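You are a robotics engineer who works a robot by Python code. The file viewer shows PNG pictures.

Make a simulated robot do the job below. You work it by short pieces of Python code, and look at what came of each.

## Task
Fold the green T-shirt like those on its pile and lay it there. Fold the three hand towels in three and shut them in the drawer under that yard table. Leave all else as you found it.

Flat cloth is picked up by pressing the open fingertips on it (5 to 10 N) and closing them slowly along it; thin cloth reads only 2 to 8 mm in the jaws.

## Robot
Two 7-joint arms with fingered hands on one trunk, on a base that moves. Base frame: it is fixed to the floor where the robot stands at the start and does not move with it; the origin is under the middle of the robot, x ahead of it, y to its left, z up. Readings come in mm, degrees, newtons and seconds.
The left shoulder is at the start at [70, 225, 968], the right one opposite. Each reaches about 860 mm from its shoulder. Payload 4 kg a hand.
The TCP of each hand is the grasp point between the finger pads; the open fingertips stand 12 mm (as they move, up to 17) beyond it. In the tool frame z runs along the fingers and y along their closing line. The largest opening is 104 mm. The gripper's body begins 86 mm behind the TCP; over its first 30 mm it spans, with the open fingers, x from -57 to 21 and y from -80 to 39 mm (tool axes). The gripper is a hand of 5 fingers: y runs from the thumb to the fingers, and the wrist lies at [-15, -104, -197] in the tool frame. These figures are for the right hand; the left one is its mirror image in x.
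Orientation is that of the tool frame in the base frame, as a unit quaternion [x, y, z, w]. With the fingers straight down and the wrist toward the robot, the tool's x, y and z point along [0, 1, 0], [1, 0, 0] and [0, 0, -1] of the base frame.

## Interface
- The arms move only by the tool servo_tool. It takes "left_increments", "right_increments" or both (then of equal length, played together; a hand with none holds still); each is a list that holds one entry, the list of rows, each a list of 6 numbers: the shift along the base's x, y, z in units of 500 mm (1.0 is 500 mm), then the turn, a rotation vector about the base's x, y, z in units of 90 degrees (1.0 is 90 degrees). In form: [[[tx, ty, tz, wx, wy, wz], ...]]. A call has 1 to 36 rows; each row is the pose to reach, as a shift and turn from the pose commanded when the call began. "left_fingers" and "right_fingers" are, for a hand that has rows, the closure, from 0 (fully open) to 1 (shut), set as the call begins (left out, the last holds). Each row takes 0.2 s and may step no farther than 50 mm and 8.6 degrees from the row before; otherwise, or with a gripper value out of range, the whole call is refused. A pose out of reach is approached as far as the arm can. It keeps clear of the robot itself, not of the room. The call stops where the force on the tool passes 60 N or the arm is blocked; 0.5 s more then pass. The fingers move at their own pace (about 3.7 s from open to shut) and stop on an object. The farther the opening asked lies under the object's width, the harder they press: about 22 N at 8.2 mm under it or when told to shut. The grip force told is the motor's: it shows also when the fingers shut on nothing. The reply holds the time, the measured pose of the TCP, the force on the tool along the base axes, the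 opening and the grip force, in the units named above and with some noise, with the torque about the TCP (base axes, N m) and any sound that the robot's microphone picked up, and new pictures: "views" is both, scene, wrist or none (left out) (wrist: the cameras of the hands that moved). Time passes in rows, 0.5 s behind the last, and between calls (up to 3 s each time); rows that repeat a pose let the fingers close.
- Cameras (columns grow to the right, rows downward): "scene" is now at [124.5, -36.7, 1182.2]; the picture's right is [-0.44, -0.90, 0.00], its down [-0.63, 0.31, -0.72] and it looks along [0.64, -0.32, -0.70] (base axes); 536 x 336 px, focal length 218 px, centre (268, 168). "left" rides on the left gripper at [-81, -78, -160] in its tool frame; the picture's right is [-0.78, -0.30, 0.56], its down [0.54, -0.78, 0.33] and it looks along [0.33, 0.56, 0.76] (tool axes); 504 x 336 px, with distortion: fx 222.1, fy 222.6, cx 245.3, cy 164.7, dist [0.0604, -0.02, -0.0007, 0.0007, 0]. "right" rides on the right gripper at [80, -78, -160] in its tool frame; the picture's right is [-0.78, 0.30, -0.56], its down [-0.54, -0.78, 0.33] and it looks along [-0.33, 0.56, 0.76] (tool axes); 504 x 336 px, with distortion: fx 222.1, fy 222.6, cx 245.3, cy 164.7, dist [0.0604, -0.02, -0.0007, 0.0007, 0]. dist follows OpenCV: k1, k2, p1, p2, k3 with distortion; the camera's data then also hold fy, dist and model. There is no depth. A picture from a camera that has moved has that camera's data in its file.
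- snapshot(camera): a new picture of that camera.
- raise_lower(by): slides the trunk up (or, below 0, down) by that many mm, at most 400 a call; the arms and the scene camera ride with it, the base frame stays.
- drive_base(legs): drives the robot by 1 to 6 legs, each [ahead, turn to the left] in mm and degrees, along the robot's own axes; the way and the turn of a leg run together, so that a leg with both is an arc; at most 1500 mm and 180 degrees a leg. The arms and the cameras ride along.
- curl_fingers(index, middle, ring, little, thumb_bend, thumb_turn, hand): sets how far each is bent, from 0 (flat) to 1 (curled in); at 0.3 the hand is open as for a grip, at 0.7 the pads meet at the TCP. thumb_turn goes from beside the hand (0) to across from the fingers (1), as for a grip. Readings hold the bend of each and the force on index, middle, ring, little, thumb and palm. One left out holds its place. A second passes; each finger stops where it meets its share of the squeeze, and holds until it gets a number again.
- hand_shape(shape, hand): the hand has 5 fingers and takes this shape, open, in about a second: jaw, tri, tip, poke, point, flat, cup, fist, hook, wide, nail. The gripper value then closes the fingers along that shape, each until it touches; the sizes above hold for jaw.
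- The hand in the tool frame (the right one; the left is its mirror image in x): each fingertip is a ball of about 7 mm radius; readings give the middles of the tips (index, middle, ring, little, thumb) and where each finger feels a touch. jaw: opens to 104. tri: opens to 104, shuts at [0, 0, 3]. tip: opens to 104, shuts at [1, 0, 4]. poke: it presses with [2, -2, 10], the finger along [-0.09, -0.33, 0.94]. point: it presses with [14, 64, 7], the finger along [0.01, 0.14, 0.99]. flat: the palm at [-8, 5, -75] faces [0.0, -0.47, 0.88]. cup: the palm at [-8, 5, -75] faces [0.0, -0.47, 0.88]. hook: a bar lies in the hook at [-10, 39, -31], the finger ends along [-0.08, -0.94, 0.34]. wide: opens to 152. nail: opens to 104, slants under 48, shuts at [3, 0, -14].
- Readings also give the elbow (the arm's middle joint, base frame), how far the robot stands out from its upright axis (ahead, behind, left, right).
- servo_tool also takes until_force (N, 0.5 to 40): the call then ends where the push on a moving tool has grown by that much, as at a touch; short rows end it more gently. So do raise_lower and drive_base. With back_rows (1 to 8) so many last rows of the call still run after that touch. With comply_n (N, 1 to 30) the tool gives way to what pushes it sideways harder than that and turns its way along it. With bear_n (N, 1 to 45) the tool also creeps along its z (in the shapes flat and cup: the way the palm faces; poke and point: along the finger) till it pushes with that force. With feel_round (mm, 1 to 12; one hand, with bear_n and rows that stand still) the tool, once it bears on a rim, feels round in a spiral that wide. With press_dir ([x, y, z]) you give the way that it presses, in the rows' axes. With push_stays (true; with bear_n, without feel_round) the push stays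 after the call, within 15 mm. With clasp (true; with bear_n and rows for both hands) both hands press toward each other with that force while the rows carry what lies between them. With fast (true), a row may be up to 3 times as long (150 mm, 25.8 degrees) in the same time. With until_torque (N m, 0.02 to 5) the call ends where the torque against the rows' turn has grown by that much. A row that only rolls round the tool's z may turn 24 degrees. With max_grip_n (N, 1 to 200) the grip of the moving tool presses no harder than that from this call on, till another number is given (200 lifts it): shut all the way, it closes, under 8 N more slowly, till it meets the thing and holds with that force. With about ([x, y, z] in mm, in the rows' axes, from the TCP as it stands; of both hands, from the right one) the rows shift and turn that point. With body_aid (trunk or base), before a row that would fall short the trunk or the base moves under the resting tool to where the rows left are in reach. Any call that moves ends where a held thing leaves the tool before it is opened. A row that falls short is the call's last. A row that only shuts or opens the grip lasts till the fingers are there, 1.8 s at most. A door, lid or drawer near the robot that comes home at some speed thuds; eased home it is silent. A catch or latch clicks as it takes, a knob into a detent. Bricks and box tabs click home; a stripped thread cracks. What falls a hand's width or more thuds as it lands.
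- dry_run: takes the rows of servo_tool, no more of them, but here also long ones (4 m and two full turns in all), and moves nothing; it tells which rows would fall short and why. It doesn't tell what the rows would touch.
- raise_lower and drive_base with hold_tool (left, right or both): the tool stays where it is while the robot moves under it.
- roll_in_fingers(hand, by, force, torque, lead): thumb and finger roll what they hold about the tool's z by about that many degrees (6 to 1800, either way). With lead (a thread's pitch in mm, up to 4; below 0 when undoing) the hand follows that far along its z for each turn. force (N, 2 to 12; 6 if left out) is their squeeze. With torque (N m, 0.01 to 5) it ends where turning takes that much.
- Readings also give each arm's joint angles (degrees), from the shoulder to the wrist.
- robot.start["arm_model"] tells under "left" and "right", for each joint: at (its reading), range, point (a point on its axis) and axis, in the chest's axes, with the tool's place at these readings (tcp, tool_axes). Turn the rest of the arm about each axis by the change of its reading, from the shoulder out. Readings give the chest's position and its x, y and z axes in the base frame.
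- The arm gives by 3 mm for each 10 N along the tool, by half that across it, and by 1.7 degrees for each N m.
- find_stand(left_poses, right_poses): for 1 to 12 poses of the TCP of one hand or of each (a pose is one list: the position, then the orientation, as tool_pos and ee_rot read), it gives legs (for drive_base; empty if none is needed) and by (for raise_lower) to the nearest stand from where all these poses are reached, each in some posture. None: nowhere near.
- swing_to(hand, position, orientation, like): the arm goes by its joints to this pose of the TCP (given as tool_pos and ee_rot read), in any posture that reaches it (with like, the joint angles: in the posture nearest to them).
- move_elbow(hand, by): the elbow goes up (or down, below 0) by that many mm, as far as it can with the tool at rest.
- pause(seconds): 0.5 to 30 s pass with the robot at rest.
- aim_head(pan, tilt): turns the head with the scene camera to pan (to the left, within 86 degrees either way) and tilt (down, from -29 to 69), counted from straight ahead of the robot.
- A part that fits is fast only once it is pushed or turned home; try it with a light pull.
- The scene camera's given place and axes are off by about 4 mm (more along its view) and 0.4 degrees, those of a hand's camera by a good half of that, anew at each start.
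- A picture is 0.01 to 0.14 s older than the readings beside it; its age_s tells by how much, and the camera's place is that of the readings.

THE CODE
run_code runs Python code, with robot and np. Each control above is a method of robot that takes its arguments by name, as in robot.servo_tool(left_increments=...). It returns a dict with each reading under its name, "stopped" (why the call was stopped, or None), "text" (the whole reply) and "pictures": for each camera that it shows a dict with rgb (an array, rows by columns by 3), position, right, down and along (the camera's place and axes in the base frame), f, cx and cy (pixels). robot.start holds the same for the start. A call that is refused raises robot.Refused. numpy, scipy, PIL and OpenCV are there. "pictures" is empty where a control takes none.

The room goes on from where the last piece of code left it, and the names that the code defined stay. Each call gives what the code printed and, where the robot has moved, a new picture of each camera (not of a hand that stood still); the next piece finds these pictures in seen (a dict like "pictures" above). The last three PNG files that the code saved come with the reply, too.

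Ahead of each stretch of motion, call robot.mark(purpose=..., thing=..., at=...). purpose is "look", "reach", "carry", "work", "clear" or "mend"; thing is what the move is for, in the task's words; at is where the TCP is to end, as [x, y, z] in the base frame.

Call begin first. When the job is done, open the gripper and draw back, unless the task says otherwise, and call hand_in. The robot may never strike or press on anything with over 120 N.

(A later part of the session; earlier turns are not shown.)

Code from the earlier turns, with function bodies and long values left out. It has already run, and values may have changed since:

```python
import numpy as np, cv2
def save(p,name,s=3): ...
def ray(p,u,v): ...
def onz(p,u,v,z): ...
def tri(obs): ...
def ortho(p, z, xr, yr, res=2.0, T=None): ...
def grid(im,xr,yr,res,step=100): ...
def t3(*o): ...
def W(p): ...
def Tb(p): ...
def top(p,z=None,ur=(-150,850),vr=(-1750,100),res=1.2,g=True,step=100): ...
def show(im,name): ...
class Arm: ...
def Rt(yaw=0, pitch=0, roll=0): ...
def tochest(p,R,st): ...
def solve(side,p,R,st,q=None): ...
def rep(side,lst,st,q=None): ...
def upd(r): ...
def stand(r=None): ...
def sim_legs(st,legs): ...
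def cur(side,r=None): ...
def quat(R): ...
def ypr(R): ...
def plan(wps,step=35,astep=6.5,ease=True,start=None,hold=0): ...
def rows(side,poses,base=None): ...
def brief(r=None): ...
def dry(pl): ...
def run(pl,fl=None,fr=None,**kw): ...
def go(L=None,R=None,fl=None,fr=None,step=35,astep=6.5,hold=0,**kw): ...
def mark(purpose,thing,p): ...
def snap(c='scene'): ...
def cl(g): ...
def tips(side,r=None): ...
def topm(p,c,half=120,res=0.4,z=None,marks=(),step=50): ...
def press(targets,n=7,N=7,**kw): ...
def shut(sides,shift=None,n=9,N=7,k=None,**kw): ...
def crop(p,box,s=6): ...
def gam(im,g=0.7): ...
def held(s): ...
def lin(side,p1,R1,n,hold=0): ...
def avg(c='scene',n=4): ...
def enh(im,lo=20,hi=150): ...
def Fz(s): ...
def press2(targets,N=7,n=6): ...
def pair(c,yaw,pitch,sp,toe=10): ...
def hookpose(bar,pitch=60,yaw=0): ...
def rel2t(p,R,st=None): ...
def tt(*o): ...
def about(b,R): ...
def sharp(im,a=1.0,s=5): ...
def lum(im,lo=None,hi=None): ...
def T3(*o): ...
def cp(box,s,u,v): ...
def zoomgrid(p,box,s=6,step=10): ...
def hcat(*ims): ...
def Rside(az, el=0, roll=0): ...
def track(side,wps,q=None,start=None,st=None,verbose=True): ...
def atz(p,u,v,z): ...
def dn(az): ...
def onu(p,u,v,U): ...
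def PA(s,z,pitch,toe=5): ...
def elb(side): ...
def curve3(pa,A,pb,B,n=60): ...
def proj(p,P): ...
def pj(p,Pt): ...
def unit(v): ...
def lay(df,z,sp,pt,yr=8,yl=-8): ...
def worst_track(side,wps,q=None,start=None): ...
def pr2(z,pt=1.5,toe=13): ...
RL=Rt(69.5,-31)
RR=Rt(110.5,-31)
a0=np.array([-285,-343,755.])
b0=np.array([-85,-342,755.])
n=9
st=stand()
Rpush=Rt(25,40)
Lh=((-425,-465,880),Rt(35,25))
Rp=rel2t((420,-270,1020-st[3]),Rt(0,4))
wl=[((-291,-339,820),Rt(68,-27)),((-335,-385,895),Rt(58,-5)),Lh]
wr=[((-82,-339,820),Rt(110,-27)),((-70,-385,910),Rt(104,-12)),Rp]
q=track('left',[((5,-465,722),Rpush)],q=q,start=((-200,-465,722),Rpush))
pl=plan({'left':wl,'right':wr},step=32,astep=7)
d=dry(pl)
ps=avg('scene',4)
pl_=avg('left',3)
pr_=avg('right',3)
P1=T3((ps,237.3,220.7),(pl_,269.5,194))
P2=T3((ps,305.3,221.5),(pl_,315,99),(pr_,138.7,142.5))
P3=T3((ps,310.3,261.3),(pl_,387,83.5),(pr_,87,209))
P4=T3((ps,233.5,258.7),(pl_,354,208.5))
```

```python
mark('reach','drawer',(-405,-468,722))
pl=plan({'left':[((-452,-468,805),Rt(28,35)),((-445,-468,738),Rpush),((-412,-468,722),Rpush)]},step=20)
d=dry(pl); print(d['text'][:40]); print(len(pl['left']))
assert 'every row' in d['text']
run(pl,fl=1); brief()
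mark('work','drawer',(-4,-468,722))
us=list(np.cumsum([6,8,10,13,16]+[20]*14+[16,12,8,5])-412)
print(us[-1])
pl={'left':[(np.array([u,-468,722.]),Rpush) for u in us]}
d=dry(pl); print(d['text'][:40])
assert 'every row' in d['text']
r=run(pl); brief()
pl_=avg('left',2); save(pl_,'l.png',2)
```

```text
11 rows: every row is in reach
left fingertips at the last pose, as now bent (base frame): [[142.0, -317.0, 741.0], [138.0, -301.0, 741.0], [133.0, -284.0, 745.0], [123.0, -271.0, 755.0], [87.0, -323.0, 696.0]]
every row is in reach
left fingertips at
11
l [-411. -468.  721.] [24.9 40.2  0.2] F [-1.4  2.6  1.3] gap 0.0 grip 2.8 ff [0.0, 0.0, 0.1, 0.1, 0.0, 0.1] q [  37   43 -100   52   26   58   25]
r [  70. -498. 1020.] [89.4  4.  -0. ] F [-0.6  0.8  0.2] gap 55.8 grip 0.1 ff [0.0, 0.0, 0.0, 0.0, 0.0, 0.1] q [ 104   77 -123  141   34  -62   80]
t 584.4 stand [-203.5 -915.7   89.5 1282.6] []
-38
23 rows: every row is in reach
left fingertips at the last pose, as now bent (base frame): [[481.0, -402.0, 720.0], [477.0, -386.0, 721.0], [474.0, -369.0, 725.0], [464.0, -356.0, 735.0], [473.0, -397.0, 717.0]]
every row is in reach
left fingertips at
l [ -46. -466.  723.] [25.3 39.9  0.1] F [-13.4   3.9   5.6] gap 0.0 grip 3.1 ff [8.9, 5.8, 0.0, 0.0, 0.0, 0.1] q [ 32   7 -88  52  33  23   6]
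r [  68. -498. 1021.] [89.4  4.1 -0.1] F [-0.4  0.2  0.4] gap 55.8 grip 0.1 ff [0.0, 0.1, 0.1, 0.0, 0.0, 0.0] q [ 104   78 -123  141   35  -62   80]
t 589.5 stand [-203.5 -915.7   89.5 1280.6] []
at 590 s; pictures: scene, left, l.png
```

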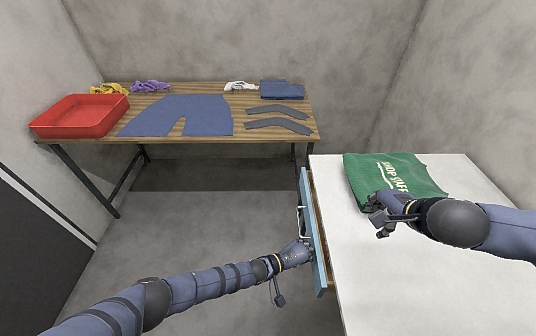

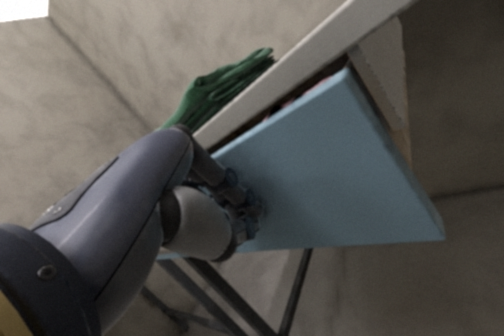

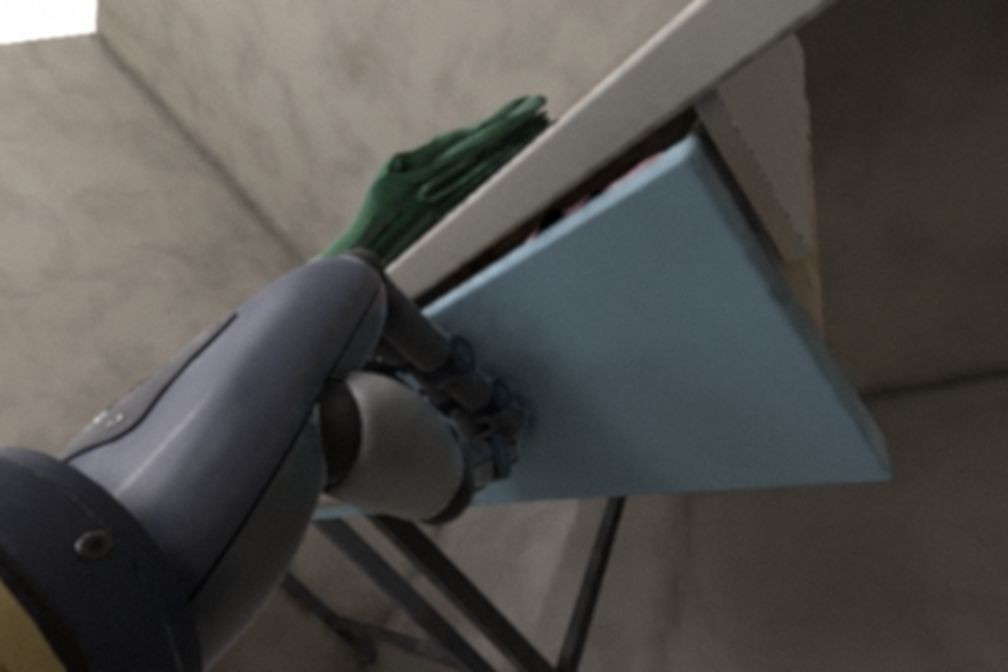

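```python
pl_=avg('left',12); ps=avg('scene',8)
import copy
z=zoomgrid(pl_,(200,35,370,170),6)
z=np.array(z); z2=(255*(z/255.0)**0.6).astype(np.uint8); show(z2,'l.png')
show(zoomgrid(ps,(285,150,350,305),6),'a.png')
o=Tb(np.array(pl_['position'],float)); print(o)
for uu,vv in [(266,117),(288,104),(312,88),(328,78)]:
    print([Tb(onz(pl_,uu,vv,zz)).round() for zz in (770,755,742,730)])
```

```text
[-158.01350252 -608.42778785  794.3       ]
[array([  16., -493.,  770.]), array([ 123., -421.,  755.]), array([ 216., -359.,  742.]), array([ 302., -302.,  730.])]
[array([   7., -522.,  770.]), array([ 109., -469.,  755.]), array([ 197., -422.,  742.]), array([ 279., -380.,  730.])]
[array([   7., -544.,  770.]), array([ 108., -505.,  755.]), array([ 197., -470.,  742.]), array([ 278., -439.,  730.])]
[array([   4., -558.,  770.]), array([ 104., -526.,  755.]), array([ 191., -499.,  742.]), array([ 271., -474.,  730.])]
at 590 s; pictures: l.png, a.png
```

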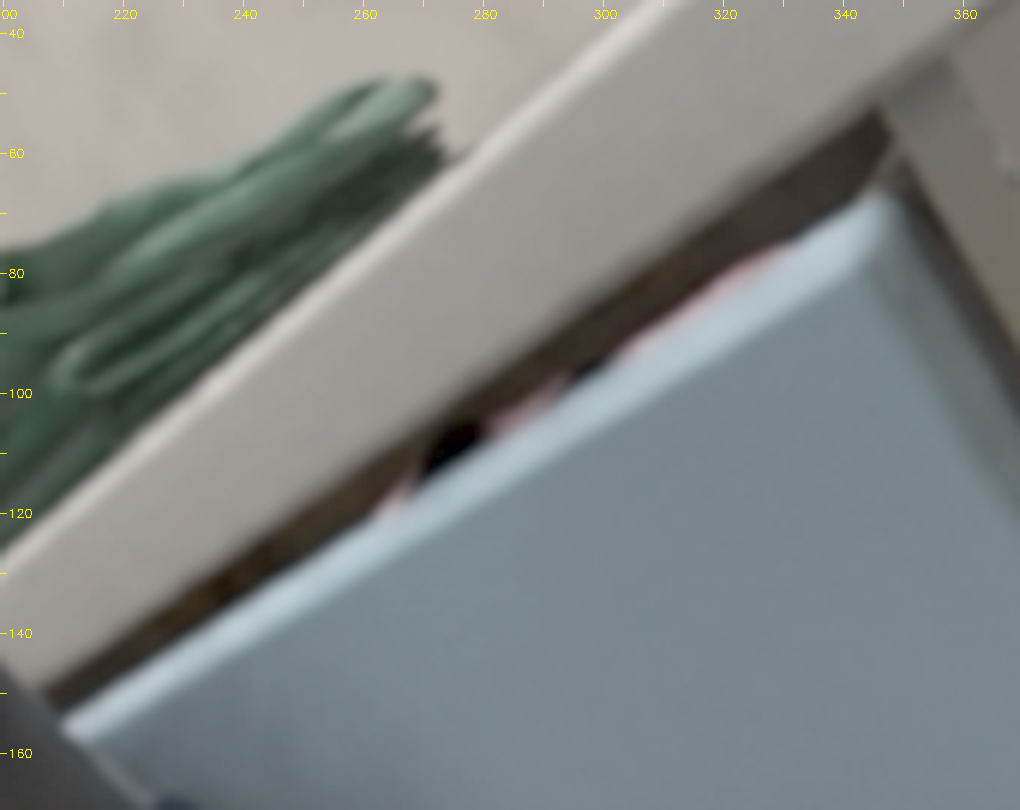

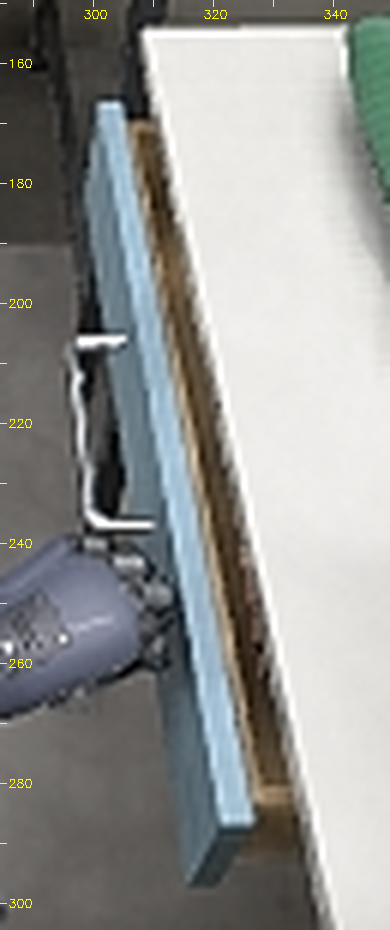

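```python
z=np.array(zoomgrid(ps,(310,215,340,280),14)); show((255*(z/255.0)**0.6).astype(np.uint8),'a.png')
d_=cur('left')[0][0]+14-(-389)
print('drawer moved',d_)
for P in (P1[0],P4[0],np.array([-324,-470,700.]),np.array([-321,-476,685.]),np.array([-319,-341,696.])):
    print(pj(ps,P+[d_,0,0]).round(1))
for P in (P2[0],P3[0],(P2[0]+P1[0])/2): print('L',pj(pl_,P+[d_,0,0]).round(1))
```

```text
drawer moved 356.8071637341165
[327.7 219.4]
[332.7 257.7]
[331.6 261.2]
[331.9 264.6]
[325.6 229.5]
L [273.3 104.2]
L [336.6  75.6]
L [246.5 133.2]
at 590 s; pictures: a.png
```

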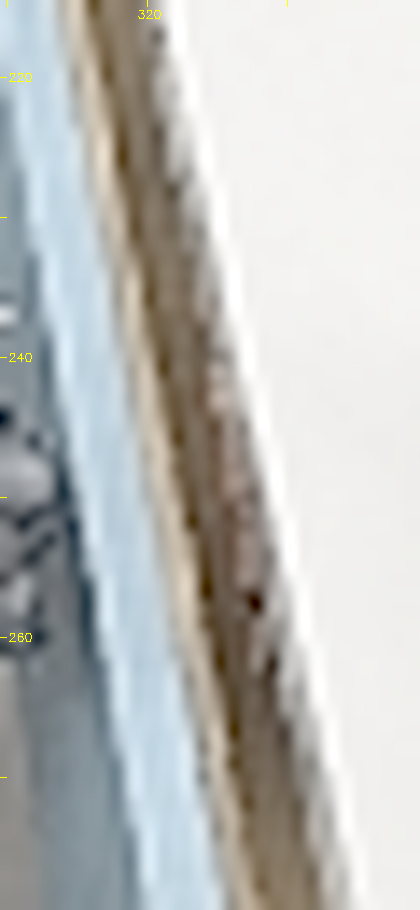

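```python
print(Tb(onz(ps,321,286.5,771)).round())
us=np.arange(-34,26,4.0)
pl={'left':[(np.array([u,-468,722.]),Rpush) for u in us]}
d=dry(pl); print(d['text'][:40])
r=run(pl,until_force=16); brief(); print(r['text'][:400])
pl_=avg('left',3); ps=avg('scene',4); save(pl_,'l.png',2); show(zoomgrid(ps,(285,150,350,305),6),'a.png')
```

```text
[ -37. -574.  771.]
15 rows: every row is in reach
left fingertips at the last pose, as now bent (base frame): [[543.0, -420.0, 717.0], [541.0, -404.0, 720.0], [540.0, -385.0, 724.0], [531.0, -372.0, 734.0], [535.0, -412.0, 712.0]]
every row is in reach
left fingertips at
STOPPED stopped in row 13 (left hand): the force on the tool changed by as much as was asked; the commanded pose now lies on the row's line, as far along as the tool got
STOPPED stopped in row 13 (left hand): the force on the tool changed by as much as was asked; the commanded pose now lies on the row's line, as far along as the tool got
l [  -1. -466.  719.] [26.  40.  -0.6] F [-7.4  0.3  1.2] gap 0.0 grip 2.9 ff [4.8, 2.6, 0.0, 0.0, 0.0, 0.0] q [ 32  -2 -88  42  32  24   8]
r [  69. -499. 1021.] [89.4  4.2  0. ] F [-0.5  0.3  0.5] gap 55.8 grip 0.0 ff [0.1, 0.0, 0.1, 0.0, 0.0, 0.0] q [ 104   78 -123  141   35  -62   80]
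t 593.0 stand [-203.5 -915.7   89.4 1280.5] []
time_s: 593.0
left_tool_pos: [514.6, -403.3, 718.9]
left_ee_rot: [0.582, 0.738, 0.266, 0.215]
left_contact_force: [-7.2, 1.9, 1.2]
left_torque: [0.01, -0.06, -0.58]
left_finger_gap: 0.0
left_gripper_force: 2.9
left_shape: jaw
left_bend: [0.72, 0.72, 0.71, 0.71, 0.66, 1.0]
left_finger forces: [4.8, 2.6, 0.0, 0.0, 0.0, 0.0]
left_fingertips: [[-7.2, -3.3, 1.9], [11.7, 0.5, 1.7], [28.4, 4.1, -0.4], [4
at 593 s; pictures: scene, left, l.png, a.png
```

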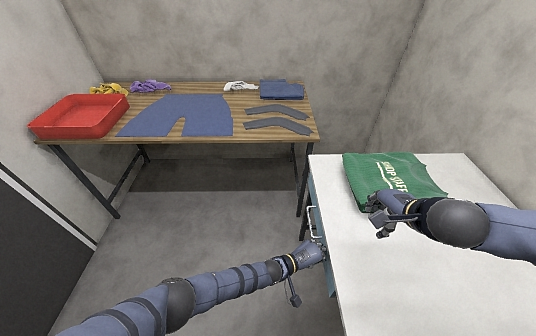

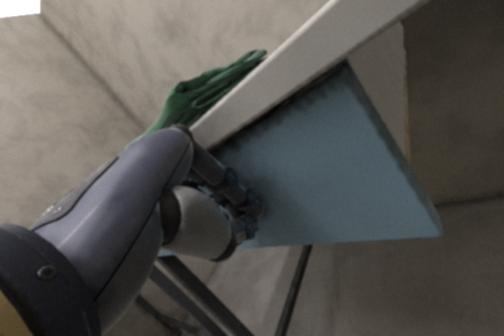

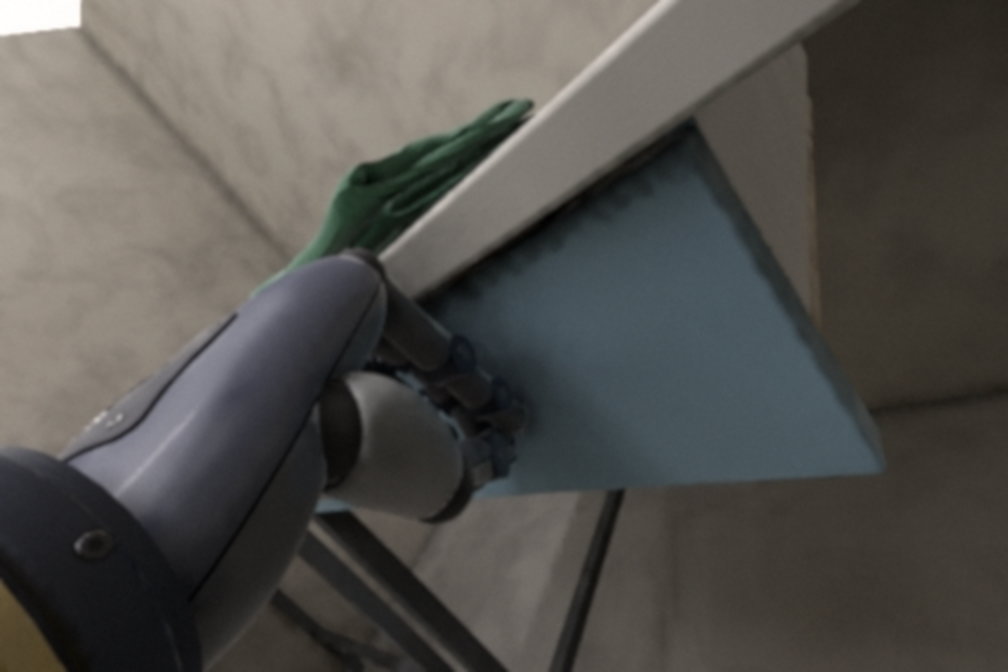

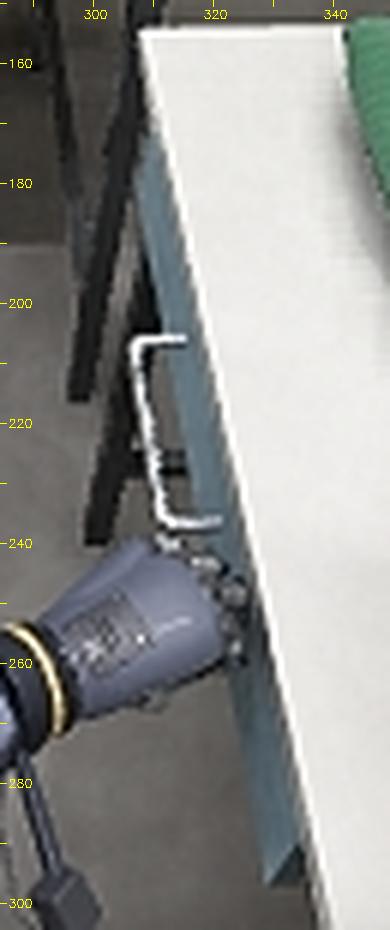

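```python
print('bar',Tb(onz(ps,307,207,716)).round(),Tb(onz(ps,311.3,236,716)).round())
st=stand()
Lp=rel2t((400,230,960-st[3]),Rt(-30,20))
mark('clear','drawer',Lp[0])
pl=plan({'left':[((-70,-470,724),Rpush),((-220,-490,790),Rt(35,35)),Lp]},step=32)
d=dry(pl); print(d['text'][:40])
assert 'every row' in d['text']
run(pl,fl=0); brief()
ps=avg('scene',6); pl_=avg('left',3); pr_=avg('right',3)
save(ps,'s.png',2); save(pl_,'l.png',2); show(zoomgrid(ps,(285,140,465,305),6),'a.png')
```

```text
bar [ -26. -245.  716.] [ -28. -380.  716.]
18 rows: every row is in reach
left fingertips at the last pose, as now bent (base frame): [[94.0, -366.0, 958.0], [83.0, -352.0, 959.0], [72.0, -337.0, 963.0], [60.0, -329.0, 975.0], [81.0, -364.0, 956.0]]
every row is in reach
left fingertips at
l [-425. -514.  962.] [59.2 19.6 -0.1] F [0.1 1.8 1.8] gap 100.2 grip 0.1 ff [0.1, 0.0, 0.1, 0.0, 0.0, 0.1] q [-25  61  -3 136  34 -34  19]
r [  69. -498. 1021.] [89.4  4.  -0. ] F [-1.4  1.6 -0.1] gap 55.8 grip 0.0 ff [0.0, 0.1, 0.0, 0.0, 0.0, 0.1] q [ 104   77 -123  141   35  -62   80]
t 597.0 stand [-203.5 -915.7   89.5 1280.6] []
at 597 s; pictures: scene, left, s.png, l.png, a.png
```

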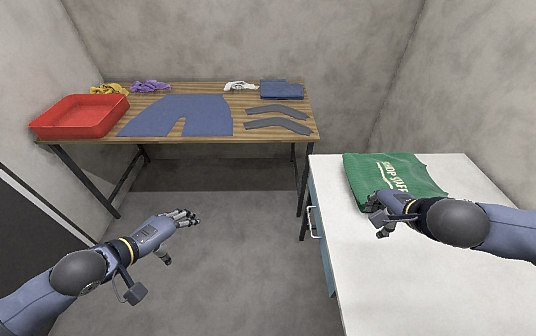

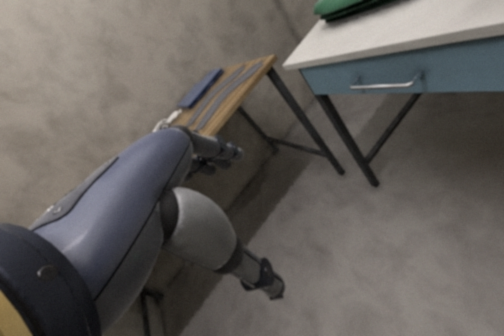

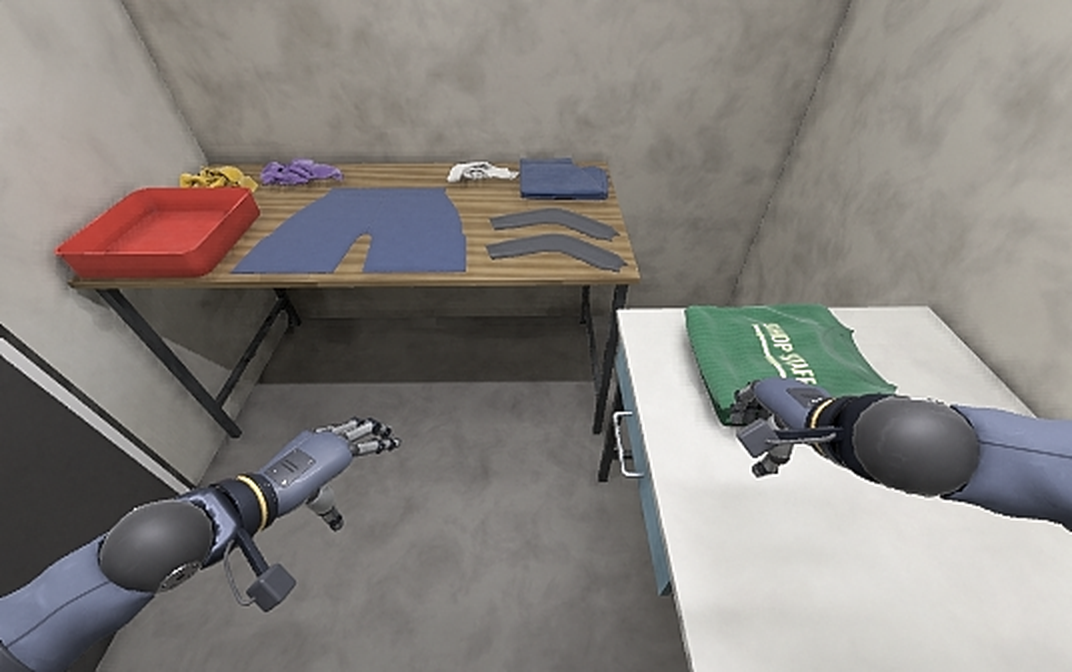

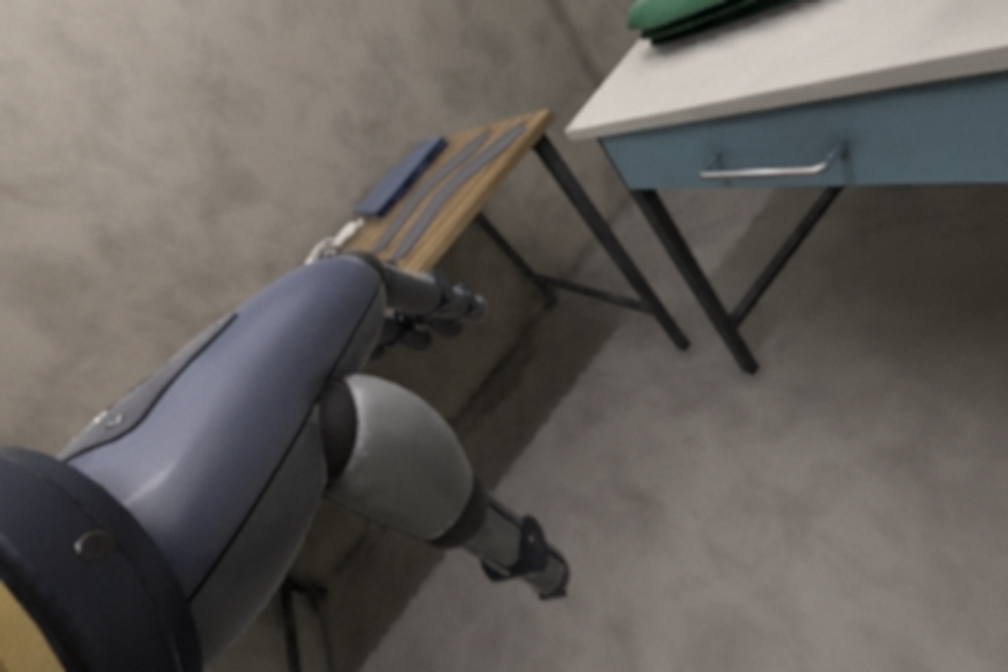

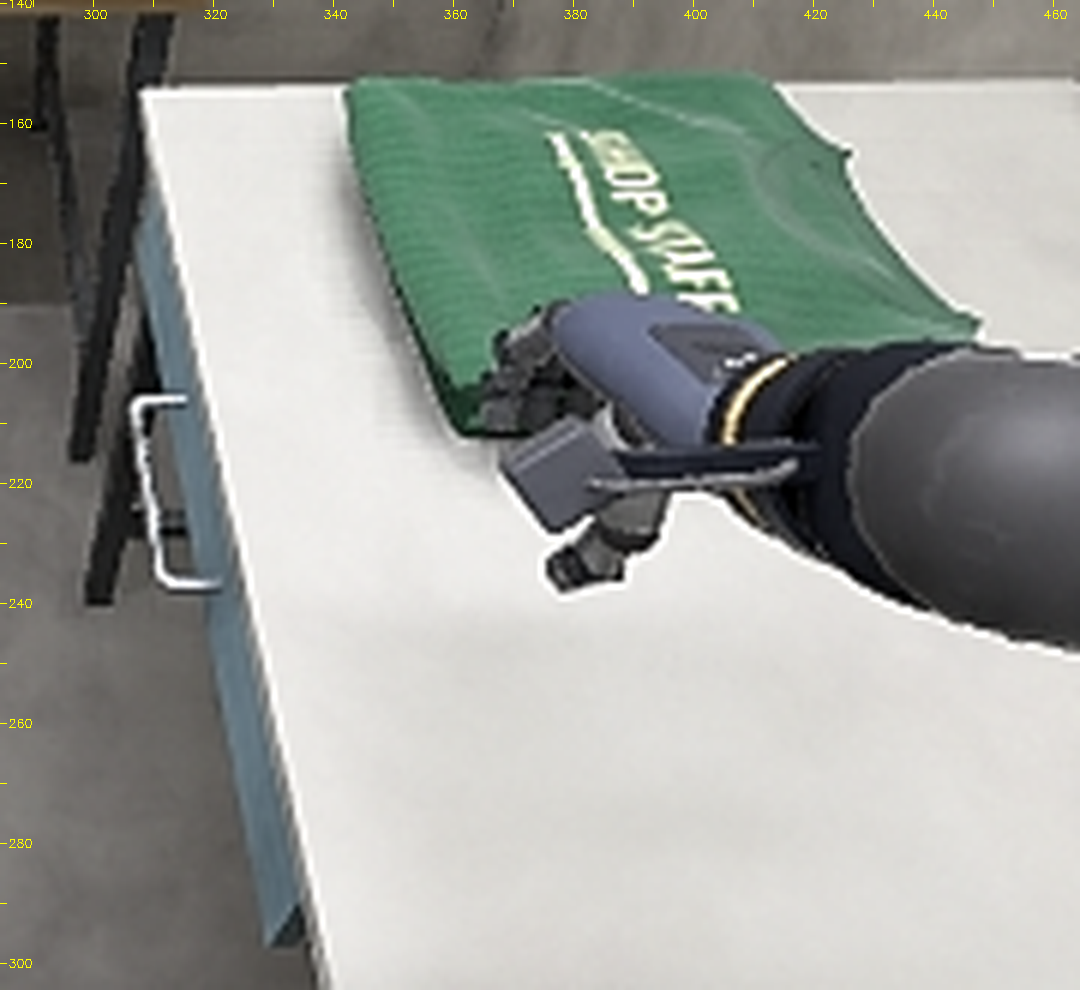

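Request:
hand_in()

```text
Handed in.
```

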